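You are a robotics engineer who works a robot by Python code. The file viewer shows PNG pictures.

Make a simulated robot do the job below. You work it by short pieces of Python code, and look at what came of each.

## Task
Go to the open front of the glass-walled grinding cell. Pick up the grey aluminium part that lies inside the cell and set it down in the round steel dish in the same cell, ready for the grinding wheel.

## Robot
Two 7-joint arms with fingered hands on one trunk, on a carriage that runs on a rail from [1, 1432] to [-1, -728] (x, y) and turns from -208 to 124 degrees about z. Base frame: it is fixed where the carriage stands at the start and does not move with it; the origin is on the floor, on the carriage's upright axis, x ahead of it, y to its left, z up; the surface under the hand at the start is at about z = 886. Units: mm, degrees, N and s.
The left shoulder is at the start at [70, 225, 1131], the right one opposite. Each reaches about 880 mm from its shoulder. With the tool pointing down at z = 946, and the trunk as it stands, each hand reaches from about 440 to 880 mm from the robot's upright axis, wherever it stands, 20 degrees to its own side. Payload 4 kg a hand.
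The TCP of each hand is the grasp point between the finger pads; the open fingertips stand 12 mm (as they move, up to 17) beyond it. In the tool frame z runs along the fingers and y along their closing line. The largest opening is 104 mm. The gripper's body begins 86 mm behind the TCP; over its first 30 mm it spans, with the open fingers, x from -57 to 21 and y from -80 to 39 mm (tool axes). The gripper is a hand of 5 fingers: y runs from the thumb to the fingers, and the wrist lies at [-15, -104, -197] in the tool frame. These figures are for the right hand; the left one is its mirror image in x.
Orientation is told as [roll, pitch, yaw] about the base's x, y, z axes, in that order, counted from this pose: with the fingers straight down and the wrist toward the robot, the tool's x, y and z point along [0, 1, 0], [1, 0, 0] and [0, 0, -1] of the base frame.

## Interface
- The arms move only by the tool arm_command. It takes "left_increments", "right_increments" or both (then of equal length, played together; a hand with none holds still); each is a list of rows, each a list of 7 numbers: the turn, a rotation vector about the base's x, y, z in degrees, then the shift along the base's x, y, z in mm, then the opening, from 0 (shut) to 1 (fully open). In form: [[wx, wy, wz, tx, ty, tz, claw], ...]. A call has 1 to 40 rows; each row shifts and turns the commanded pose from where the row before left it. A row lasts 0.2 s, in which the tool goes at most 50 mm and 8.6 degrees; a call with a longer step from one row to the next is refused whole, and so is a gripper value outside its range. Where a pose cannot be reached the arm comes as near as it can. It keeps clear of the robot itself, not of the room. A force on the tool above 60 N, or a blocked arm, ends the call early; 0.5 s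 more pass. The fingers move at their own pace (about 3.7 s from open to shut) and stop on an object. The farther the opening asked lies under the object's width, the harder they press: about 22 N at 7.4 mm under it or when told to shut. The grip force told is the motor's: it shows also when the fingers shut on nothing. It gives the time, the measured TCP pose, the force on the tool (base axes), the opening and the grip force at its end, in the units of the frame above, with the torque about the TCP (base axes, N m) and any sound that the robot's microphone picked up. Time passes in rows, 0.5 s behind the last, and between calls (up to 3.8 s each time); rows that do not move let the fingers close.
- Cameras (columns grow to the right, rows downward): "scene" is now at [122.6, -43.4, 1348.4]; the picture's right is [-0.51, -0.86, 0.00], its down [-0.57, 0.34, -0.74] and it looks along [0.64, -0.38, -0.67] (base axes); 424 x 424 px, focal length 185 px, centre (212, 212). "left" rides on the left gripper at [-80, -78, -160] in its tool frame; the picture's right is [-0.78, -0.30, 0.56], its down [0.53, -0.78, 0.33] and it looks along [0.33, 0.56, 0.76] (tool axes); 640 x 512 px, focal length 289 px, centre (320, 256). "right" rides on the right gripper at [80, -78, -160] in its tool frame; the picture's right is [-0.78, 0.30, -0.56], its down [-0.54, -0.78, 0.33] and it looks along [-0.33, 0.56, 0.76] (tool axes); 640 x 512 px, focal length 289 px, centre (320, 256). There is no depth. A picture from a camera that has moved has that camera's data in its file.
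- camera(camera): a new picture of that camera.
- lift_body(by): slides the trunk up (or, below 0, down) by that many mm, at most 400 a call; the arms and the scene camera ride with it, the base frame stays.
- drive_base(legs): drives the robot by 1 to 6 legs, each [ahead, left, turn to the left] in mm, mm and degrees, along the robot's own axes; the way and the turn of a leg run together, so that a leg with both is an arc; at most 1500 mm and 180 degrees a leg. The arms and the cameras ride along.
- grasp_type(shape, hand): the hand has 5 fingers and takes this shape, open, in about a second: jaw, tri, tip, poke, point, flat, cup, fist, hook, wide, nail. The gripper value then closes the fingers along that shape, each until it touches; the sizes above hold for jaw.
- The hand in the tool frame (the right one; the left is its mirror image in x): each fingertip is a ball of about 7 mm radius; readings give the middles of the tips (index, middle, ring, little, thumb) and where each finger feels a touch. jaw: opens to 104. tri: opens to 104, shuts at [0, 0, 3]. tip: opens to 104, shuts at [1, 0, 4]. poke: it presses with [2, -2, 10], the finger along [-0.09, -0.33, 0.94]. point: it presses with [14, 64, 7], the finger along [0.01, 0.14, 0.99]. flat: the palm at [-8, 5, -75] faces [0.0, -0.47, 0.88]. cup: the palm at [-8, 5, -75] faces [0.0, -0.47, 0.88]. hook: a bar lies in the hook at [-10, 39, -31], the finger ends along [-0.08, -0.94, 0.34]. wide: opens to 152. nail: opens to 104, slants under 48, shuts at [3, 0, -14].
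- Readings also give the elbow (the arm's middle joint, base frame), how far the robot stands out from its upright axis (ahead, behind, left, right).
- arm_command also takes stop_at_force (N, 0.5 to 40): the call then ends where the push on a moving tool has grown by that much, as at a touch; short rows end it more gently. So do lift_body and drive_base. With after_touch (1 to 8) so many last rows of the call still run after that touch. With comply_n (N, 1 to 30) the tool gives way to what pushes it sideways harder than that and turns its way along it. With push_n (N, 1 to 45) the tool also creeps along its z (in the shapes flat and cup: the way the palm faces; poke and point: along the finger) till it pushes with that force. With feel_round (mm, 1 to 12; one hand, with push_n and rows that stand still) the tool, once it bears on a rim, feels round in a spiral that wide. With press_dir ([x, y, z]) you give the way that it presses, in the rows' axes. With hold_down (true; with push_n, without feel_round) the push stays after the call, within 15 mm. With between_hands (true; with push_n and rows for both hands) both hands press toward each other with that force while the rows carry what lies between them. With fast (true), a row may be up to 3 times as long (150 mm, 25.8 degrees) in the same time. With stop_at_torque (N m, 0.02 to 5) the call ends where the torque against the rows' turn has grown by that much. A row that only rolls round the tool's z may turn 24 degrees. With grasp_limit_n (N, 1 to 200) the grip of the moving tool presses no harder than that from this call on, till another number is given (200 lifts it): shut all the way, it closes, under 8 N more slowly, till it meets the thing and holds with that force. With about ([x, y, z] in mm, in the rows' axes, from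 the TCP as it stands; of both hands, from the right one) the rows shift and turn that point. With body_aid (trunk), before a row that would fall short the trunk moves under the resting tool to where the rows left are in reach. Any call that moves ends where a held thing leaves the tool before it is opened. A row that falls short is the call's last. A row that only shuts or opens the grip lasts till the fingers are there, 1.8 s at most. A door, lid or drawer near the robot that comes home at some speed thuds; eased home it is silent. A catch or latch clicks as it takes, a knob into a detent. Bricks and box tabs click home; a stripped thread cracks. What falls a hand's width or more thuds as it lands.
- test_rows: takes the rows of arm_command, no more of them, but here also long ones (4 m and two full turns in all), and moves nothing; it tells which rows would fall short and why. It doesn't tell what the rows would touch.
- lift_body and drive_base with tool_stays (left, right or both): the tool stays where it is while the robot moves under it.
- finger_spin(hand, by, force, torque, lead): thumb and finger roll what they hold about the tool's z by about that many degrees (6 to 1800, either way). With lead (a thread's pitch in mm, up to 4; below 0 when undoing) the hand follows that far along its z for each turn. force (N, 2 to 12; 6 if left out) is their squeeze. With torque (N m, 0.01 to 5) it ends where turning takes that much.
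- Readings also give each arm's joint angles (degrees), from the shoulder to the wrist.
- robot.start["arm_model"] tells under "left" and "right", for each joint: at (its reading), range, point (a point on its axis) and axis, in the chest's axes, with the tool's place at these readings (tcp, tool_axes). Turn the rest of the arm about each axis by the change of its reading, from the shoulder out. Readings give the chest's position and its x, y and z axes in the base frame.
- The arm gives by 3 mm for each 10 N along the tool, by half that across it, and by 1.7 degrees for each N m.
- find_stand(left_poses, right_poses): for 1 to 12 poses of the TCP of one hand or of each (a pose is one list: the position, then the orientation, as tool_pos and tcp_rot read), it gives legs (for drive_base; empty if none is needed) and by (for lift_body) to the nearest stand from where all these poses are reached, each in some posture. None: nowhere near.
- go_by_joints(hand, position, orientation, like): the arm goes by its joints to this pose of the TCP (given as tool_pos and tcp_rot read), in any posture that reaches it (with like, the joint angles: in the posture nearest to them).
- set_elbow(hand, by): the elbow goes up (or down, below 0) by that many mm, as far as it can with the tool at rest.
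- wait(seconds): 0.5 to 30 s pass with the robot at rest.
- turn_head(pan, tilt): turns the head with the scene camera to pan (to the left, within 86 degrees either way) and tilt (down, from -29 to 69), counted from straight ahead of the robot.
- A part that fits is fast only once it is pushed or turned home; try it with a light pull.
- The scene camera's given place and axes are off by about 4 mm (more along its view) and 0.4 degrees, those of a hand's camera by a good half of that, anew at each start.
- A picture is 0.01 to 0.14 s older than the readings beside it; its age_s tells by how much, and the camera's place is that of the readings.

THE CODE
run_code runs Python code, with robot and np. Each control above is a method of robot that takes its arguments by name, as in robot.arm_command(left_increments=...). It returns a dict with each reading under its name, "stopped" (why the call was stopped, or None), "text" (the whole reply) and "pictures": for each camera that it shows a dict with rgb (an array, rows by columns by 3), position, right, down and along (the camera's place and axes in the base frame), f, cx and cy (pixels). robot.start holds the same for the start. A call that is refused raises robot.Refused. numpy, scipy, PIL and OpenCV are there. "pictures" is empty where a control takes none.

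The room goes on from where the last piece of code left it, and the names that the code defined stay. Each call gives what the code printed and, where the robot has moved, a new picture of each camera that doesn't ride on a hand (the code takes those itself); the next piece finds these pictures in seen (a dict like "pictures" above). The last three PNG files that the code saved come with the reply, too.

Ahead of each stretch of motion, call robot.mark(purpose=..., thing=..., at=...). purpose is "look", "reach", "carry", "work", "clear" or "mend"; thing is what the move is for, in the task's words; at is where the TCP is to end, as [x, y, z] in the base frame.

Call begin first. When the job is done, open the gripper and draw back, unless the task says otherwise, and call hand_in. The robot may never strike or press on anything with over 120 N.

Request:
begin()

```text
The code runs in /workdir/runs/start0.
t: 0.0
left_tool_pos: [520.2, 21.3, 1196.4]
left_tcp_rot: [0.0, 0.0, 0.1]
left_force: [-0.4, -0.7, -0.9]
left_torque: [0.03, 0.01, -0.03]
left_finger_gap: 103.8
left_grasp_force: 0.1
left_shape: jaw
left_fingertips: [[-6.1, 58.6, 3.2], [10.5, 58.4, 4.2], [27.7, 60.2, 0.1], [44.2, 56.8, -19.2], [0.2, -59.2, 2.4]]
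left_joint angles: [137.0, 21.4, -102.4, 95.4, 98.5, -80.5, 72.2]
left_elbow: [295.9, 333.0, 1363.4]
right_tool_pos: [444.5, -438.3, 1097.3]
right_tcp_rot: [0.1, 0.1, 0.1]
right_force: [-0.1, 0.7, 0.5]
right_torque: [-0.03, 0.02, 0.0]
right_finger_gap: 103.7
right_grasp_force: 0.0
right_shape: jaw
right_fingertips: [[6.2, 58.1, 3.0], [-10.5, 58.8, 4.6], [-28.2, 58.5, 0.0], [-43.3, 56.8, -18.6], [0.3, -59.0, 2.5]]
right_joint angles: [16.7, 131.2, -16.8, 114.8, 120.4, -41.8, 12.3]
right_elbow: [24.3, -485.4, 1345.7]
trunk travel left (down, up): [-626.0, 314.0]
robot x, y, heading: [-1.1, 0.2, 0.2]
stands out: [596.0, 228.0, 1652.0, 948.0]
chest position: [0.4, -0.1, 1131.4]
chest axes: [[1.0, 0.0, 0.0], [0.0, 1.0, 0.0], [0.0, 0.0, 1.0]]
head pan, tilt: [-30.8, 42.0]
at 0 s; pictures: scene
```

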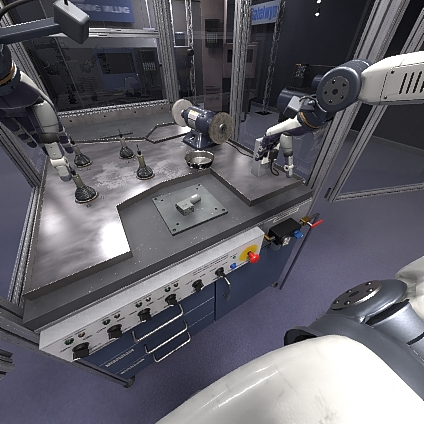

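```python
from PIL import Image
import json
print({k:v for k,v in robot.start.items() if k not in('pictures','text')})
P={}
for c in ['scene','left','right']:
    r=robot.camera(camera=c)
    p=r['pictures'][c];P[c]=p
    print(c,{k:v for k,v in p.items() if k!='rgb'})
    im=Image.fromarray(p['rgb'])
    s=3 if c=='scene' else 2
    im.resize((im.width*s,im.height*s),Image.LANCZOS).save(c+'0.png')
```

```text
{'stopped': None, 't': 0.0, 'left_tool_pos': [520.2, 21.3, 1196.4], 'left_tcp_rot': [0.0, 0.0, 0.1], 'left_force': [-0.4, -0.7, -0.9], 'left_torque': [0.03, 0.01, -0.03], 'left_finger_gap': 103.8, 'left_grasp_force': 0.1, 'left_shape': 'jaw', 'left_fingertips': [[-6.1, 58.6, 3.2], [10.5, 58.4, 4.2], [27.7, 60.2, 0.1], [44.2, 56.8, -19.2], [0.2, -59.2, 2.4]], 'left_joint angles': [137.0, 21.4, -102.4, 95.4, 98.5, -80.5, 72.2], 'left_elbow': [295.9, 333.0, 1363.4], 'right_tool_pos': [444.5, -438.3, 1097.3], 'right_tcp_rot': [0.1, 0.1, 0.1], 'right_force': [-0.1, 0.7, 0.5], 'right_torque': [-0.03, 0.02, 0.0], 'right_finger_gap': 103.7, 'right_grasp_force': 0.0, 'right_shape': 'jaw', 'right_fingertips': [[6.2, 58.1, 3.0], [-10.5, 58.8, 4.6], [-28.2, 58.5, 0.0], [-43.3, 56.8, -18.6], [0.3, -59.0, 2.5]], 'right_joint angles': [16.7, 131.2, -16.8, 114.8, 120.4, -41.8, 12.3], 'right_elbow': [24.3, -485.4, 1345.7], 'trunk travel left (down, up)': [-626.0, 314.0], 'robot x, y, heading': [-1.1, 0.2, 0.2], 'stands out': [596.0, 228.0, 1652.0, 948.0], 'chest position': [0.4, -0.1, 1131.4], 'chest axes': [[1.0, 0.0, 0.0], [0.0, 1.0, 0.0], [0.0, 0.0, 1.0]], 'head pan, tilt': [-30.8, 42.0], 'arm_model': {'left': {'at': [136.98, 21.44, -102.42, 95.39, 98.54, -80.53, 72.25], 'range': [[-66.0, 170.0], [-23.0, 147.0], [-147.0, 147.0], [2.0, 144.0], [-164.0, 164.0], [-115.0, 115.0], [-172.0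, 172.0]], 'point': [[70.0, 155.0, 0.0], [70.0, 225.0, 0.0], [134.8, 262.3, 69.4], [293.9, 331.1, 233.7], [342.1, 240.5, 252.5], [415.9, 36.1, 263.4], [449.0, 36.1, 219.5]], 'axis': [[0.0, -1.0, 0.0], [-0.7311, 0.0, 0.6823], [-0.635, -0.3656, -0.6805], [0.6604, 0.2002, -0.7238], [-0.3394, 0.9393, -0.0499], [-0.7605, -0.3052, -0.5731], [-0.6019, 0.0001, 0.7986]], 'slides': [False, False, False, False, False, False, False], 'tcp': [520.4, 21.1, 66.2], 'tool_axes': [[-0.0002, 1.0, -0.0002], [1.0, 0.0002, 0.0001], [0.0001, -0.0002, -1.0]]}, 'right': {'at': [16.71, 131.25, -16.78, 114.78, 120.41, -41.75, 12.26], 'range': [[-66.0, 170.0], [-23.0, 147.0], [-147.0, 147.0], [2.0, 144.0], [-164.0, 164.0], [-115.0, 115.0], [-172.0, 172.0]], 'point': [[70.0, -155.0, 0.0], [70.0, -225.0, 0.0], [50.6, -301.7, 64.4], [25.1, -484.5, 216.0], [129.1, -485.1, 207.2], [339.9, -454.2, 163.0], [373.0, -454.1, 119.1]], 'axis': [[0.0, -1.0, 0.0], [-0.9578, 0.0, -0.2875], [-0.1896, -0.7519, 0.6314], [0.0695, 0.6312, 0.7725], [0.9687, 0.1423, -0.2035], [0.1704, -0.9771, 0.1278], [0.6024, 0.0007, -0.7982]], 'slides': [False, False, False, False, False, False, False], 'tcp': [444.4, -439.0, -34.2], 'tool_axes': [[-0.0008, 1.0, 0.0002], [1.0, 0.0008, 0.0008], [0.0008, 0.0002, -1.0]]}}}
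scene {'position': array([ 122.6,  -43.4, 1348.4]), 'right': array([-0.5127, -0.8586,  0.    ]), 'down': array([-0.5749,  0.3433, -0.7427]), 'along': array([ 0.6377, -0.3808, -0.6696]), 'f': 184.7, 'cx': 212.0, 'cy': 212.0, 'age_s': 0.042}
left {'position': array([ 444.2,  -60.2, 1356.5]), 'right': array([-0.2955, -0.7765, -0.5565]), 'down': array([-0.7765,  0.5346, -0.3337]), 'along': array([ 0.5566,  0.3335, -0.7609]), 'f': 289.0, 'cx': 320.0, 'cy': 256.0, 'age_s': 0.035}
right {'position': array([ 366.2, -358.5, 1256.3]), 'right': array([ 0.2971, -0.7758,  0.5566]), 'down': array([-0.7752, -0.5363, -0.3337]), 'along': array([ 0.5574, -0.3324, -0.7608]), 'f': 289.0, 'cx': 320.0, 'cy': 256.0, 'age_s': 0.03}
at 0 s; pictures: scene0.png, left0.png, right0.png
```

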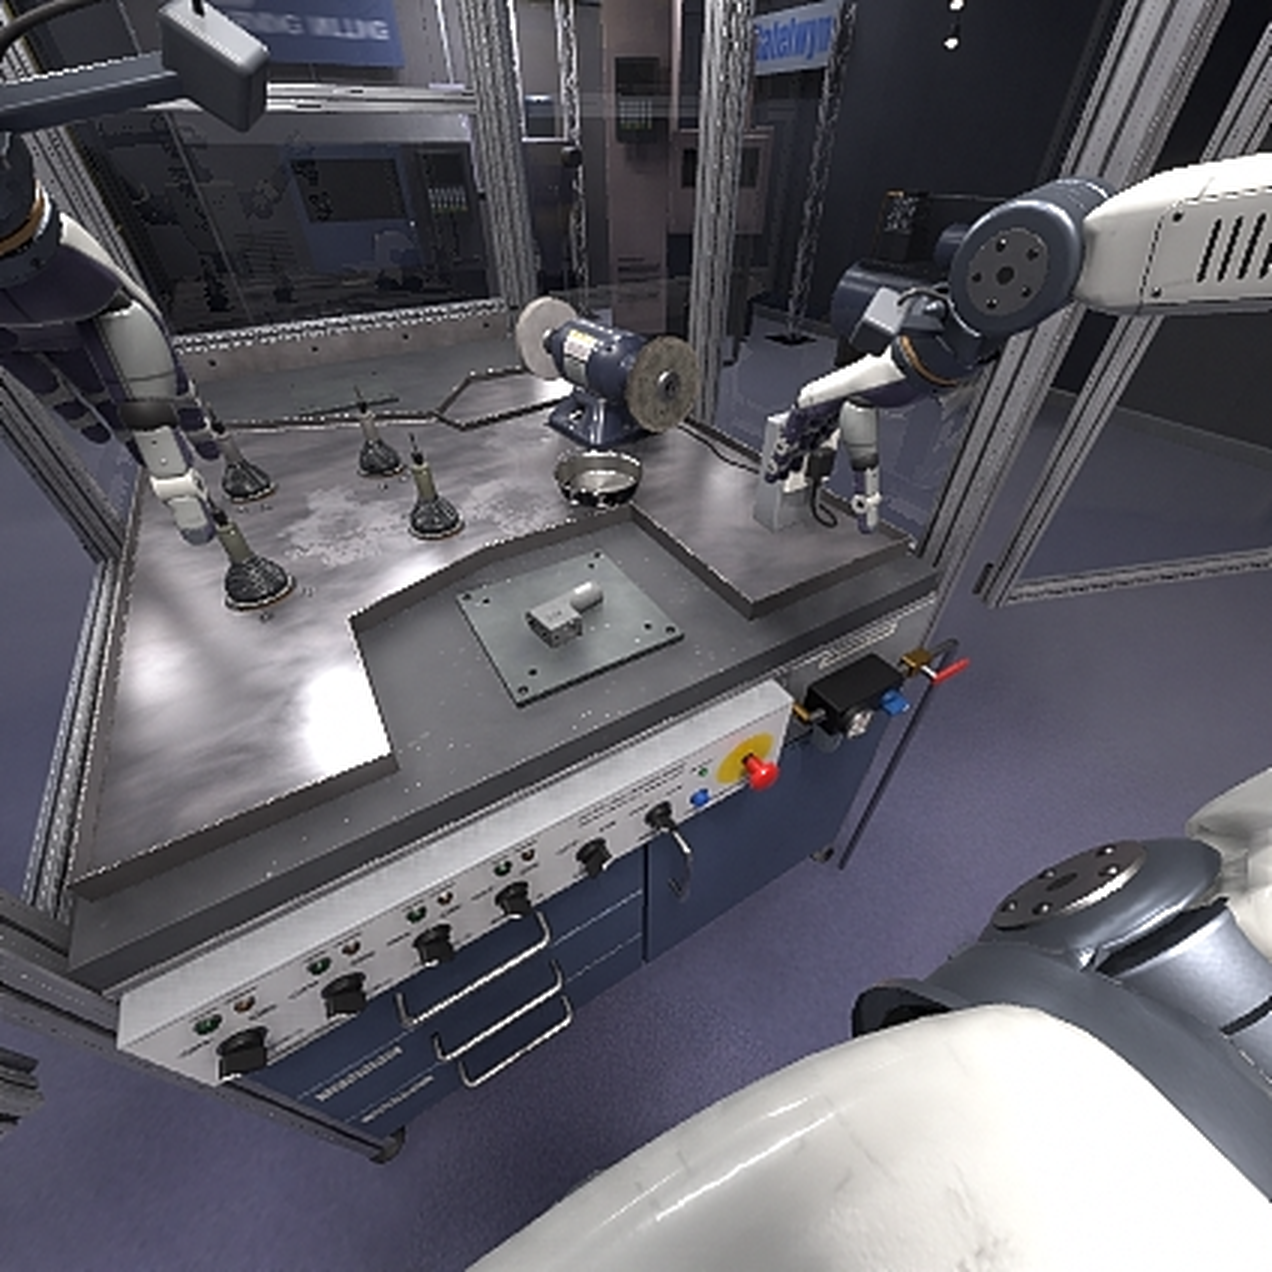

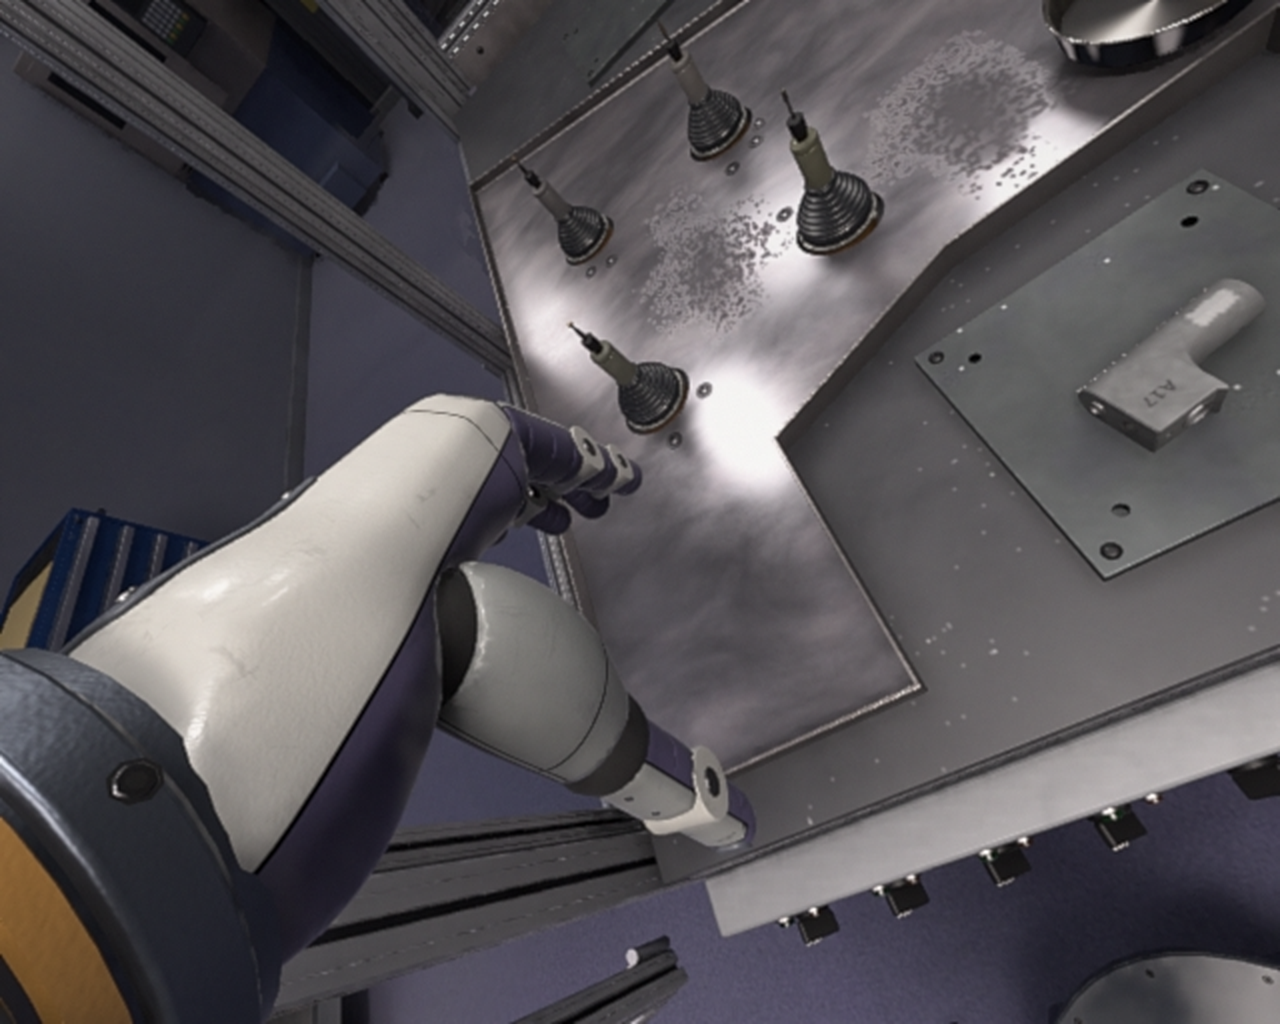

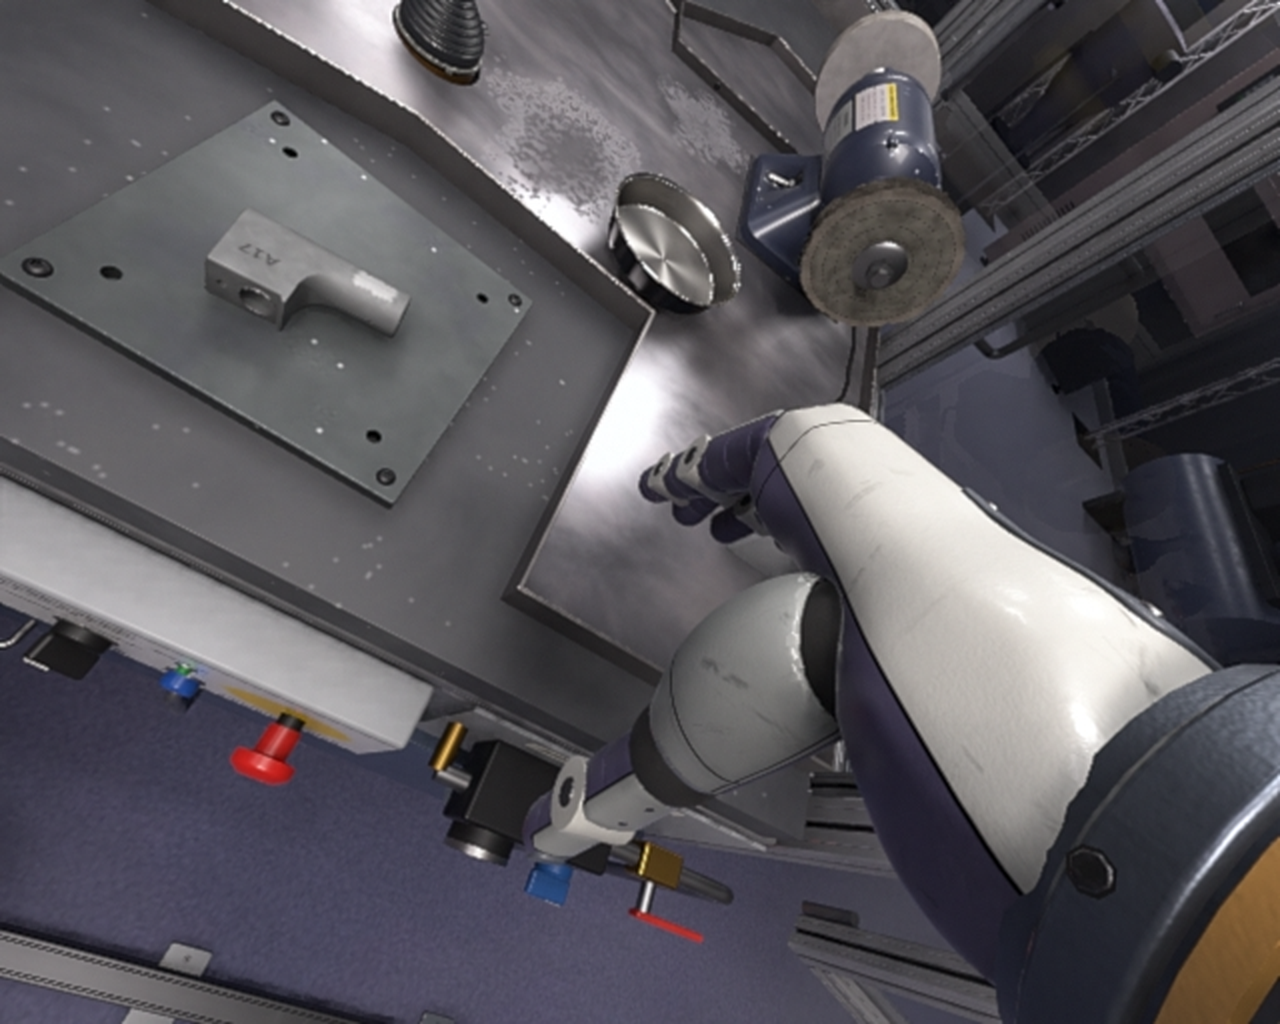

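```python
from PIL import ImageDraw
def crop(p,box,s,name,step=10):
    im=Image.fromarray(p['rgb']).crop(box)
    im=im.resize((im.width*s,im.height*s),Image.BICUBIC)
    d=ImageDraw.Draw(im)
    for x in range((box[0]+step-1)//step*step,box[2],step):
        X=(x-box[0])*s; d.line([X,0,X,8],fill='yellow'); d.text((X+2,8),str(x),fill='yellow')
    for y in range((box[1]+step-1)//step*step,box[3],step):
        Y=(y-box[1])*s; d.line([0,Y,8,Y],fill='yellow'); d.text((10,Y-4),str(y),fill='yellow')
    im.save(name); return im
def ray(p,u,v):
    d=p['along']+p['right']*(u-p['cx'])/p['f']+p['down']*(v-p['cy'])/p['f']
    return np.array(p['position']),d/np.linalg.norm(d)
def onz(p,u,v,z):
    o,d=ray(p,u,v); return o+d*(z-o[2])/d[2]
def tri(*obs):
    A=np.zeros((3,3));b=np.zeros(3);R=[ray(*o) for o in obs]
    for o,d in R:
        M=np.eye(3)-np.outer(d,d);A+=M;b+=M@o
    x=np.linalg.solve(A,b)
    return x.round(1),[round(float(np.linalg.norm(np.cross(x-o,d))),1) for o,d in R]
def proj(p,X):
    d=np.array(X,float)-p['position']; z=d@p['along']
    return np.array([p['cx']+p['f']*(d@p['right'])/z,p['cy']+p['f']*(d@p['down'])/z])
crop(P['left'],(520,120,640,240),9,'a.png')
crop(P['right'],(90,80,220,190),9,'b.png')
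crop(P['right'],(285,70,395,175),9,'c.png')
```

```text
at 0 s; pictures: a.png, b.png, c.png
```

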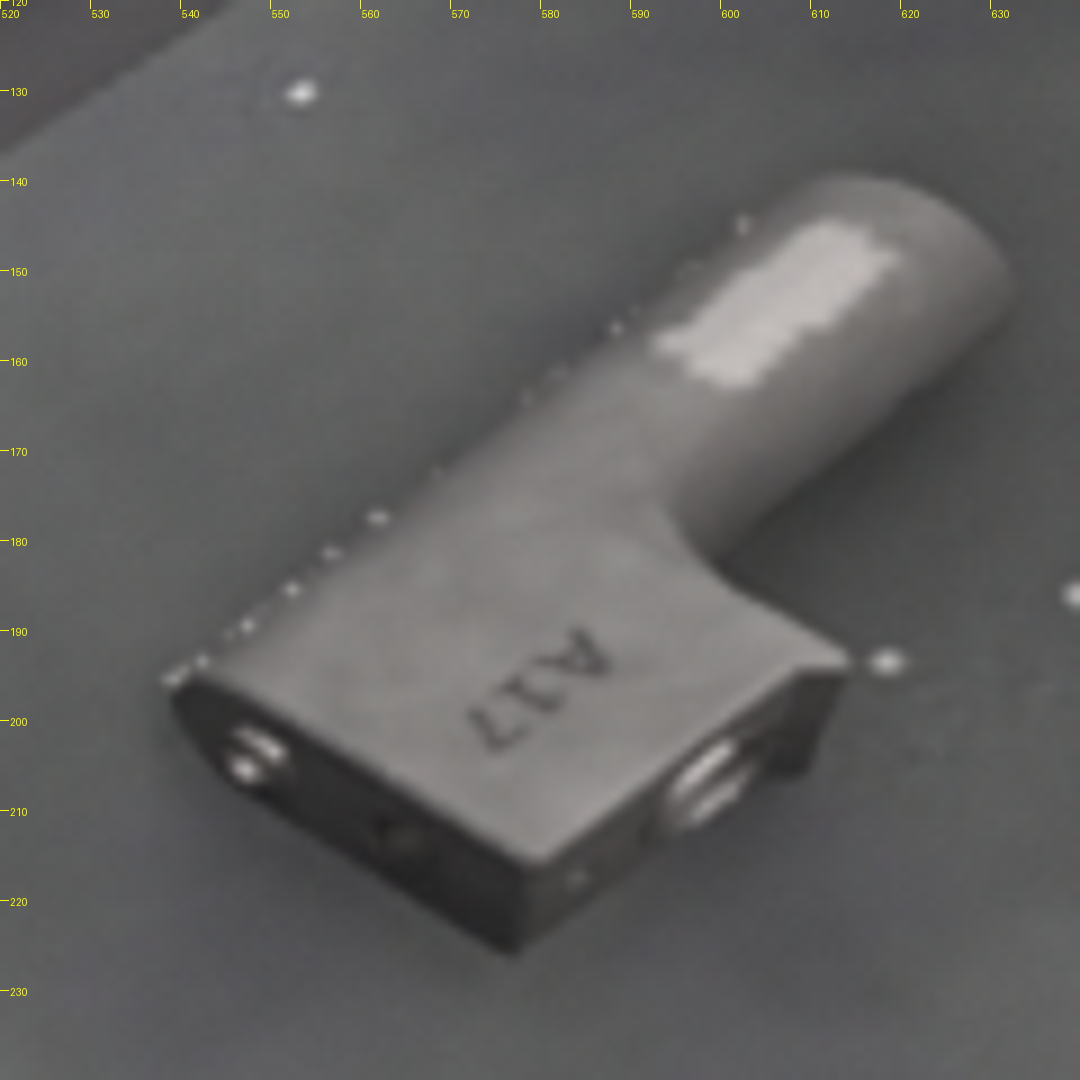

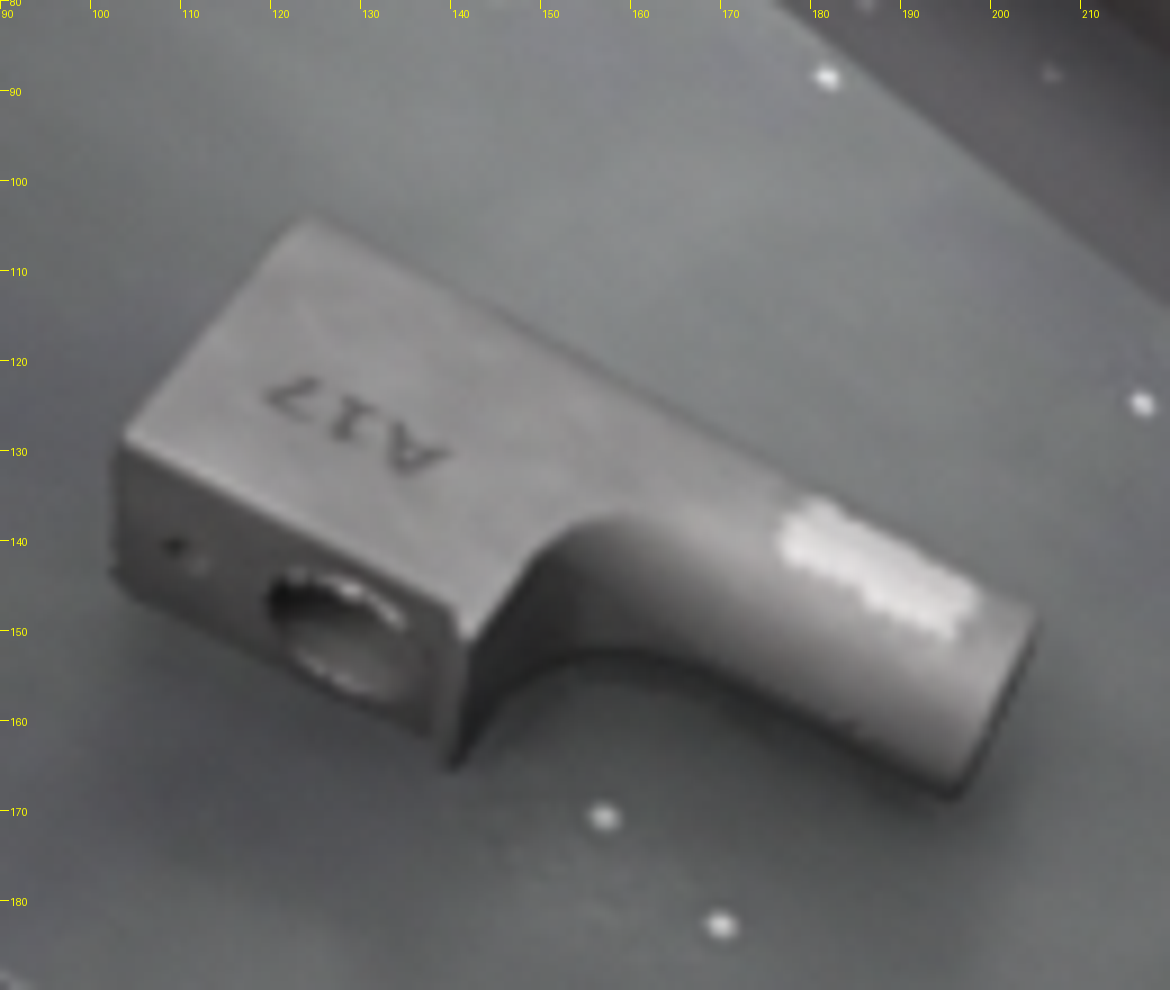

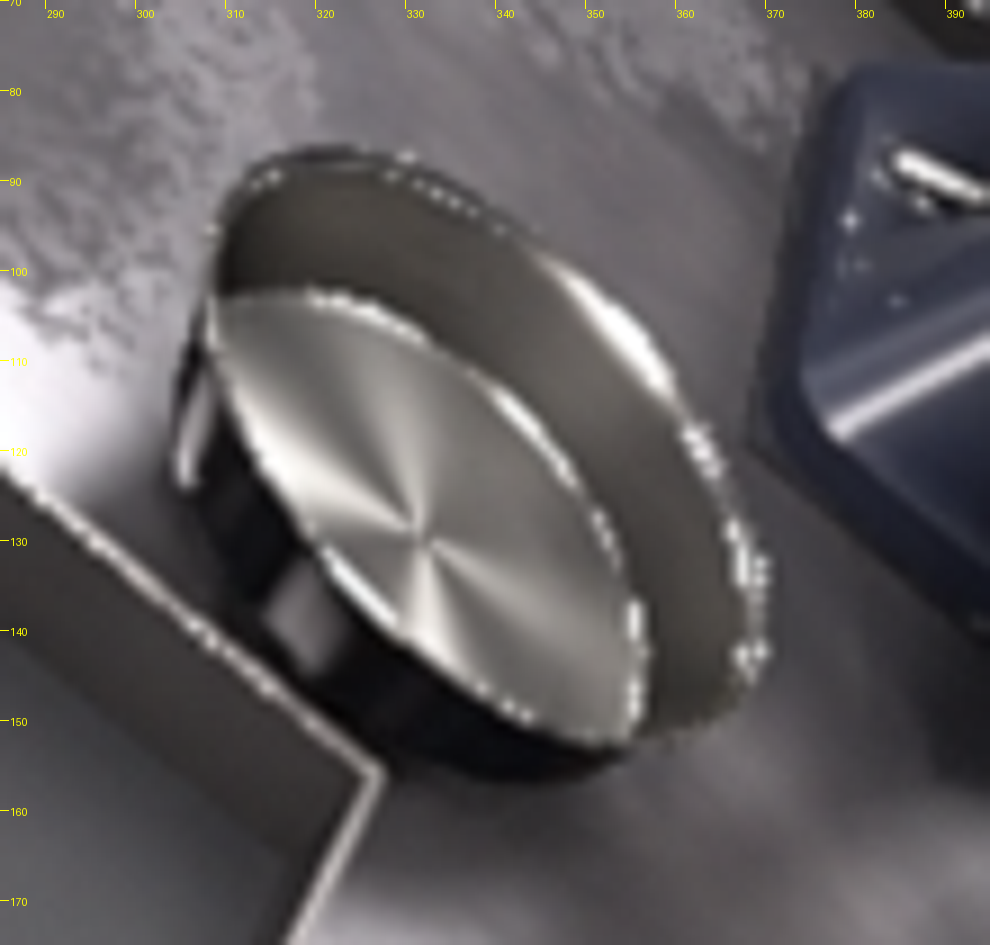

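```python
L,R,S=P['left'],P['right'],P['scene']
print('top near-left corner',tri((L,579.7,215.7),(R,103.7,128.5)))
print('bottom near-left corner',tri((L,577,226),(R,102.3,144)))
print('lip top',tri((L,614.3,193.3),(R,141.8,150.8)))
print('lip bottom',tri((L,609.3,205.8),(R,140.2,165.5)))
print('A17 1',tri((L,578.3,196.8),(R,129.5,126)))
print('patch',tri((L,606,153.8),(R,187.5,143)))
print('speck',tri((L,553.5,130.3),(R,181.8,88.5)))
print('speck2',tri((L,553.5,130.3),(R,216.8,124.8)))
print('speck3',tri((L,618.5,193.5),(R,157.1,170.7)))
print('hole1',tri((L,1120/2,510/2),(R,111/2,272/2)))
print('hole2',tri((L,975/2,358/2),(R,290/2,152/2)))
print('hole3',tri((L,1189/2,222/2),(R,482/2,298/2)))
crop(L,(510,0,640,60),9,'a.png')
crop(S,(160,95,245,180),12,'b.png')
crop(S,(150,175,235,240),12,'c.png')
```

```text
top near-left corner (array([ 578.4, -209.6,  938.9]), [3.2, 3.2])
bottom near-left corner (array([ 577.1, -208.6,  912.6]), [3.2, 3.2])
lip top (array([ 581.9, -249. ,  939.1]), [3.4, 3.4])
lip bottom (array([ 581.9, -249.1,  909.8]), [2.7, 2.7])
A17 1 (array([ 599.2, -223.1,  940.2]), [2.9, 2.9])
patch (array([ 629. , -275.9,  939.8]), [3.3, 3.3])
speck (array([ 668. , -242.1,  976.9]), [8.9, 8.9])
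speck2 (array([ 715.3, -278.6,  909.7]), [3.5, 3.5])
speck3 (array([ 589.8, -265.5,  908.9]), [3.0, 3.0])
hole1 (array([ 556.5, -174. ,  907.7]), [3.0, 3.0])
hole2 (array([ 706.6, -174.9,  909.1]), [3.7, 3.7])
hole3 (array([ 705.5, -325.2,  909.9]), [3.4, 3.4])
at 0 s; pictures: a.png, b.png, c.png
```

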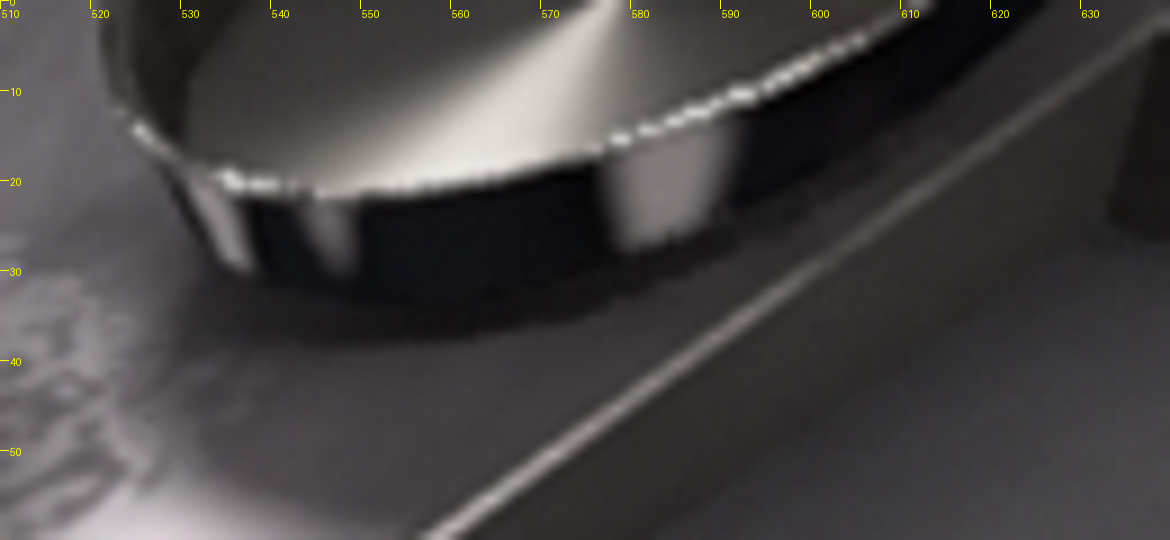

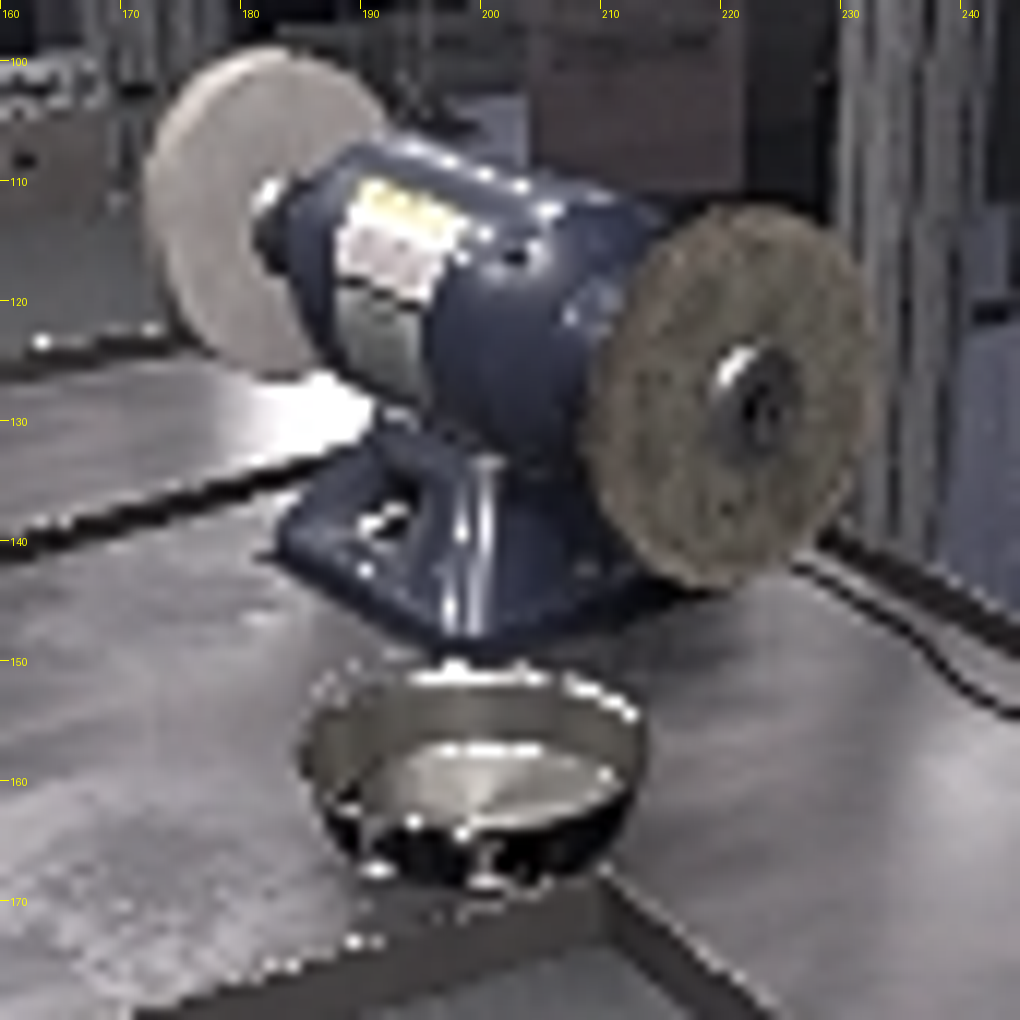

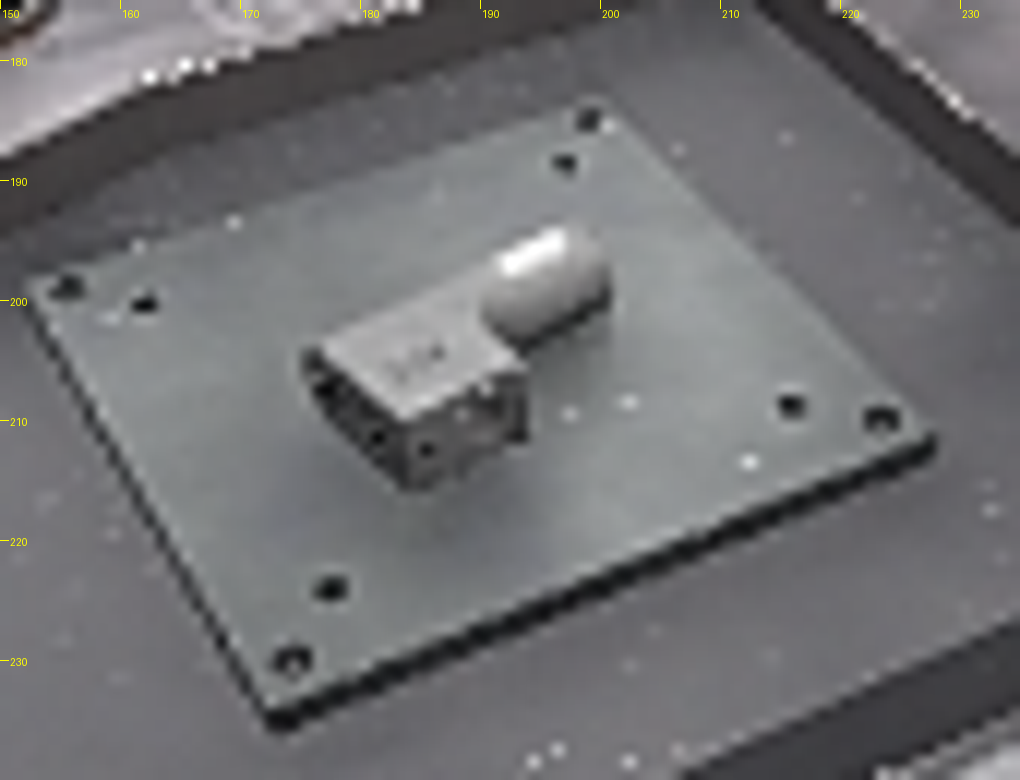

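```python
print('hole1',tri((L,1120/2,510/2),(R,111/2,272/2),(S,177.5,224)))
print('hole2',tri((L,975/2,358/2),(R,290/2,152/2),(S,162,200.3)))
print('hole3',tri((L,1189/2,222/2),(R,482/2,298/2),(S,197.1,188.5)))
print('hole4',tri((R,374/2,436/2),(S,216,208.8)))
for nm,p,uv in [('L',L,(560,255)),('R',R,(55.5,136)),('S',S,(177.5,224))]: print(nm,onz(p,*uv,909).round(1))
for nm,p,uv in [('L',L,(1189/2,222/2)),('R',R,(482/2,298/2)),('S',S,(197.1,188.5))]: print(nm,onz(p,*uv,909).round(1))
print('dish centre',tri((L,578,-1),(R,331.8,129.5)),tri((S,199.6,162.5),(R,331.8,129.5)))
print('recess corner',tri((R,327,155.5),(S,210.5,167.5)))
print('wheel hub',tri((R,879/2,272/2),(S,223.2,128.7)))
print('switch',tri((R,385,87.5),(S,191,139)))
import cv2
def ortho(p,z,xr,yr,s):
    xs=np.arange(xr[1],xr[0],-1/s); ys=np.arange(yr[1],yr[0],-1/s)
    Y,X=np.meshgrid(ys,xs)
    D=np.stack([X,Y,np.full_like(X,z)],-1)-p['position']
    zz=D@p['along']
    u=p['cx']+p['f']*(D@p['right'])/zz-.5; v=p['cy']+p['f']*(D@p['down'])/zz-.5
    im=Image.fromarray(cv2.remap(p['rgb'],u.astype('f4'),v.astype('f4'),cv2.INTER_CUBIC))
    d=ImageDraw.Draw(im)
    for x in range(int(np.ceil(xr[0]/20)*20),xr[1],20):
        for y in range(int(np.ceil(yr[0]/20)*20),yr[1],20):
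            a,b=(yr[1]-y)*s,(xr[1]-x)*s; d.ellipse([a-1,b-1,a+1,b+1],fill='yellow')
        d.text((0,(xr[1]-x)*s-4),str(x),fill='yellow')
    for y in range(int(np.ceil(yr[0]/20)*20),yr[1],20): d.text(((yr[1]-y)*s-12,0),str(y),fill='yellow')
    return im
def side(ims,name):
    W=sum(i.width for i in ims);o=Image.new('RGB',(W,max(i.height for i in ims)));x=0
    for i in ims:o.paste(i,(x,0));x+=i.width
    o.save(name)
side([ortho(p,939,(550,690),(-320,-180),4) for p in (L,R,S)],'a.png')
side([ortho(p,965,(740,960),(-540,-320),2.5) for p in (L,R,S)],'b.png')
```

```text
hole1 (array([ 558.5, -171.2,  901.2]), [5.9, 2.0, 4.3])
hole2 (array([ 711.6, -171.5,  900.7]), [7.6, 2.0, 5.8])
hole3 (array([ 709.5, -324.4,  903. ]), [6.6, 1.6, 5.1])
hole4 (array([ 560.5, -322.9,  895.8]), [0.7, 0.7])
L [ 559.2 -174.9  909. ]
R [ 552.6 -174.3  909. ]
S [ 548.7 -164.7  909. ]
L [ 709.6 -328.3  909. ]
R [ 702.  -324.1  909. ]
S [ 697.3 -314.8  909. ]
dish centre (array([ 883.1, -433.1,  923.3]), [3.4, 3.4]) (array([ 903.5, -435.3,  905. ]), [1.2, 1.2])
recess corner (array([ 815.3, -447.7,  914.6]), [1.5, 1.5])
wheel hub (array([ 966.7, -616.4, 1021.8]), [0.4, 0.4])
switch (array([1117.2, -494.2,  945.9]), [2.4, 2.4])
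at 0 s; pictures: a.png, b.png
```

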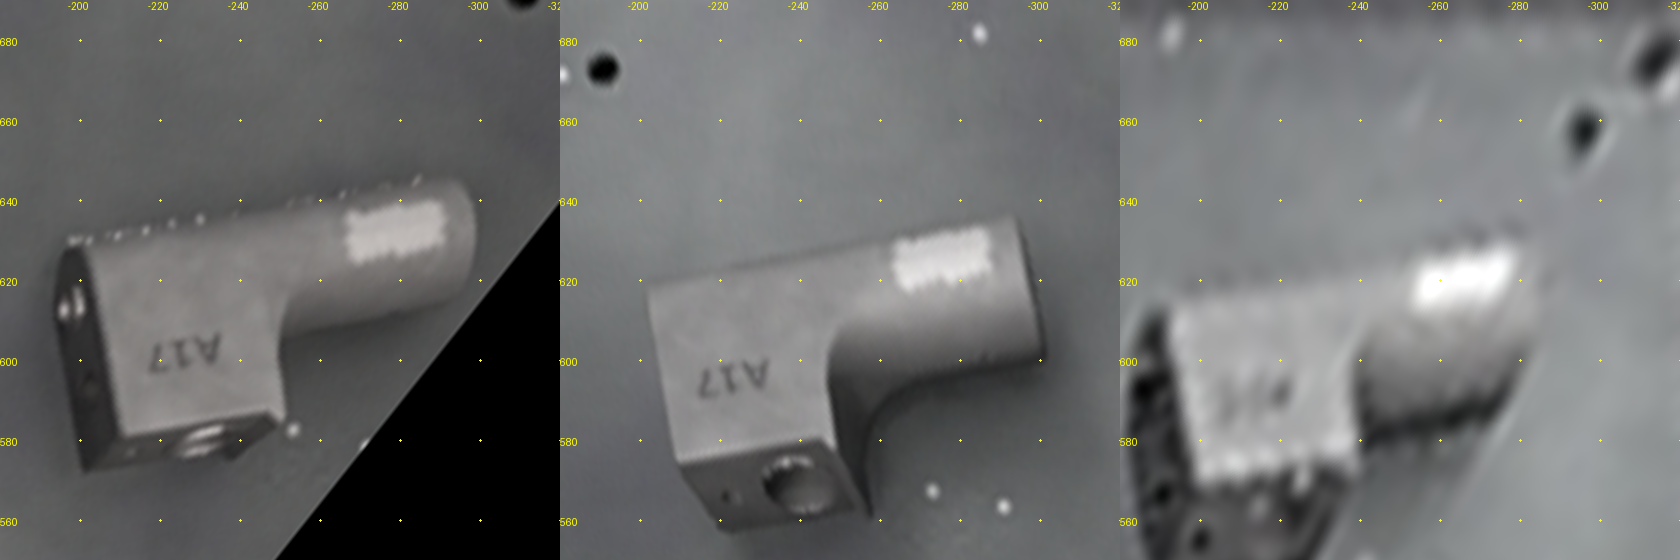

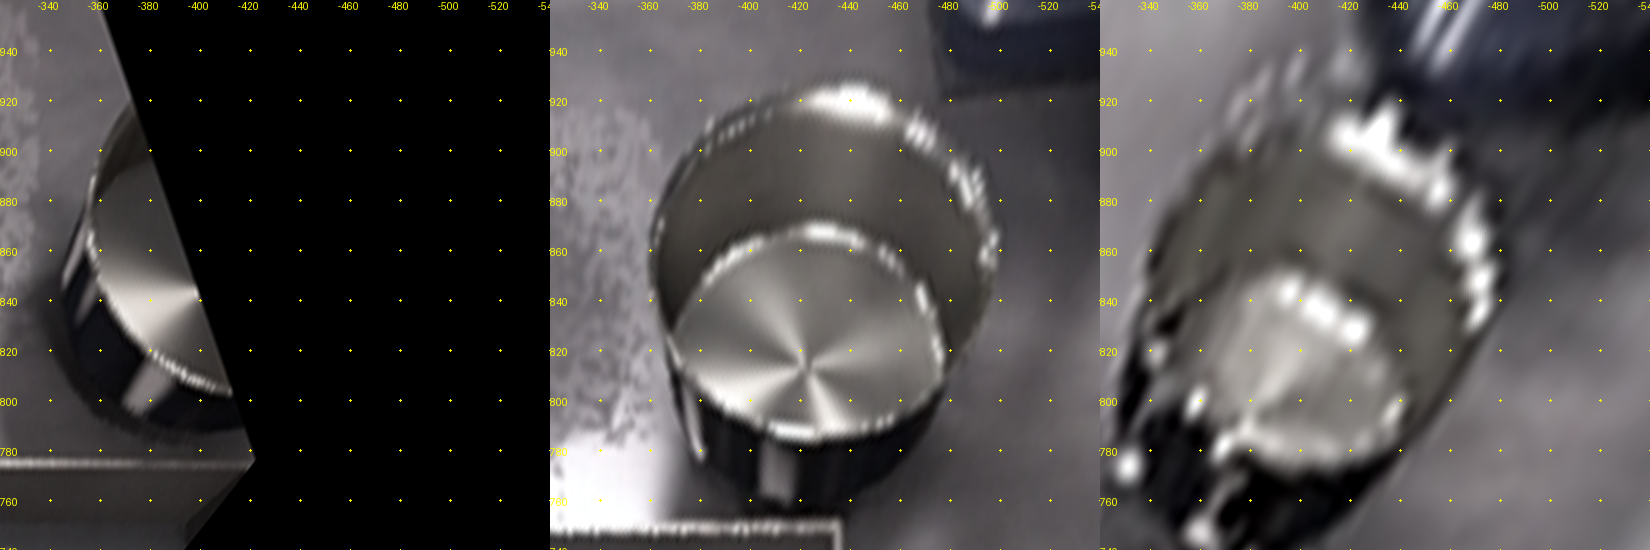

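```python
for nm,p,uv,z in [('R post base a',R,(405,387),890),('R post base b',R,(403,418),890),('table corner R',R,(385,425),890),('L post a',L,(326,412),890),('L post b',L,(331,441),890),
  ('panel L',L,(362,468),885),('panel R',R,(203,374),885),('S post R',S,(312,190),890),('S post L',S,(23,320),890),('box',S,(258,177),916),('box2',S,(272,171),916),
  ('spindle1',S,(145,174),916),('spindle2',S,(86,196),916),('door R',R,(396,472),890),('doorS',S,(329,201),890)]:
    print(nm,onz(p,*uv,z).round())
print('door',tri((R,396,472),(S,329,201)))
print('estop',tri((R,131,383),(S,254.5,258)))
print('spindle tip',tri((L,392.5,46),(S,137.5,144.5)))
print('spindle tip2',tri((L,285,162),(S,69,161)))
for poses in ([[605,-228,918,0,0,10],[885,-412,935,0,0,10],[885,-412,1010,0,0,10]],
              [[605,-228,918,0,0,10],[885,-412,935,0,0,-10],[885,-412,1010,0,0,-10]],
              [[605,-228,918,0,-15,10],[885,-412,935,0,-15,0],[885,-412,1010,0,-15,0]]):
    r=robot.find_stand(right_poses=poses); print(r['text'])
crop(S,(230,0,424,230),5,'a.png',20)
crop(R,(330,0,640,260),4,'b.png',20)
```

```text
R post base a [ 510. -752.  890.]
R post base b [ 463. -756.  890.]
table corner R [ 442. -720.  890.]
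L post a [509. 237. 890.]
L post b [467. 243. 890.]
panel L [420. 206. 885.]
panel R [ 406. -437.  885.]
S post R [ 461. -743.  890.]
S post L [466. 247. 890.]
box [ 629. -583.  916.]
box2 [ 636. -674.  916.]
spindle1 [ 911. -161.  916.]
spindle2 [864.  82. 916.]
door R [ 390. -756.  890.]
doorS [ 377. -736.  890.]
door (array([ 393.2, -785. ,  860.2]), [2.5, 2.5])
estop (array([ 376.8, -380.3,  767. ]), [2.5, 2.5])
spindle tip (array([ 944.6, -173.8, 1040. ]), [6.1, 6.1])
spindle tip2 (array([ 891.1,   76.2, 1048.2]), [2.5, 2.5])
legs: [[-0.3, -375.7, 0.0], [0.0, 0.0, 60.0]]
by: 0.0
legs: [[-0.2, -300.7, 0.0], [0.0, 0.0, 60.0]]
by: 0.0
legs: [[-0.2, -300.7, 0.0], [0.0, 0.0, 60.0]]
by: 0.0
at 0 s; pictures: scene, a.png, b.png
```

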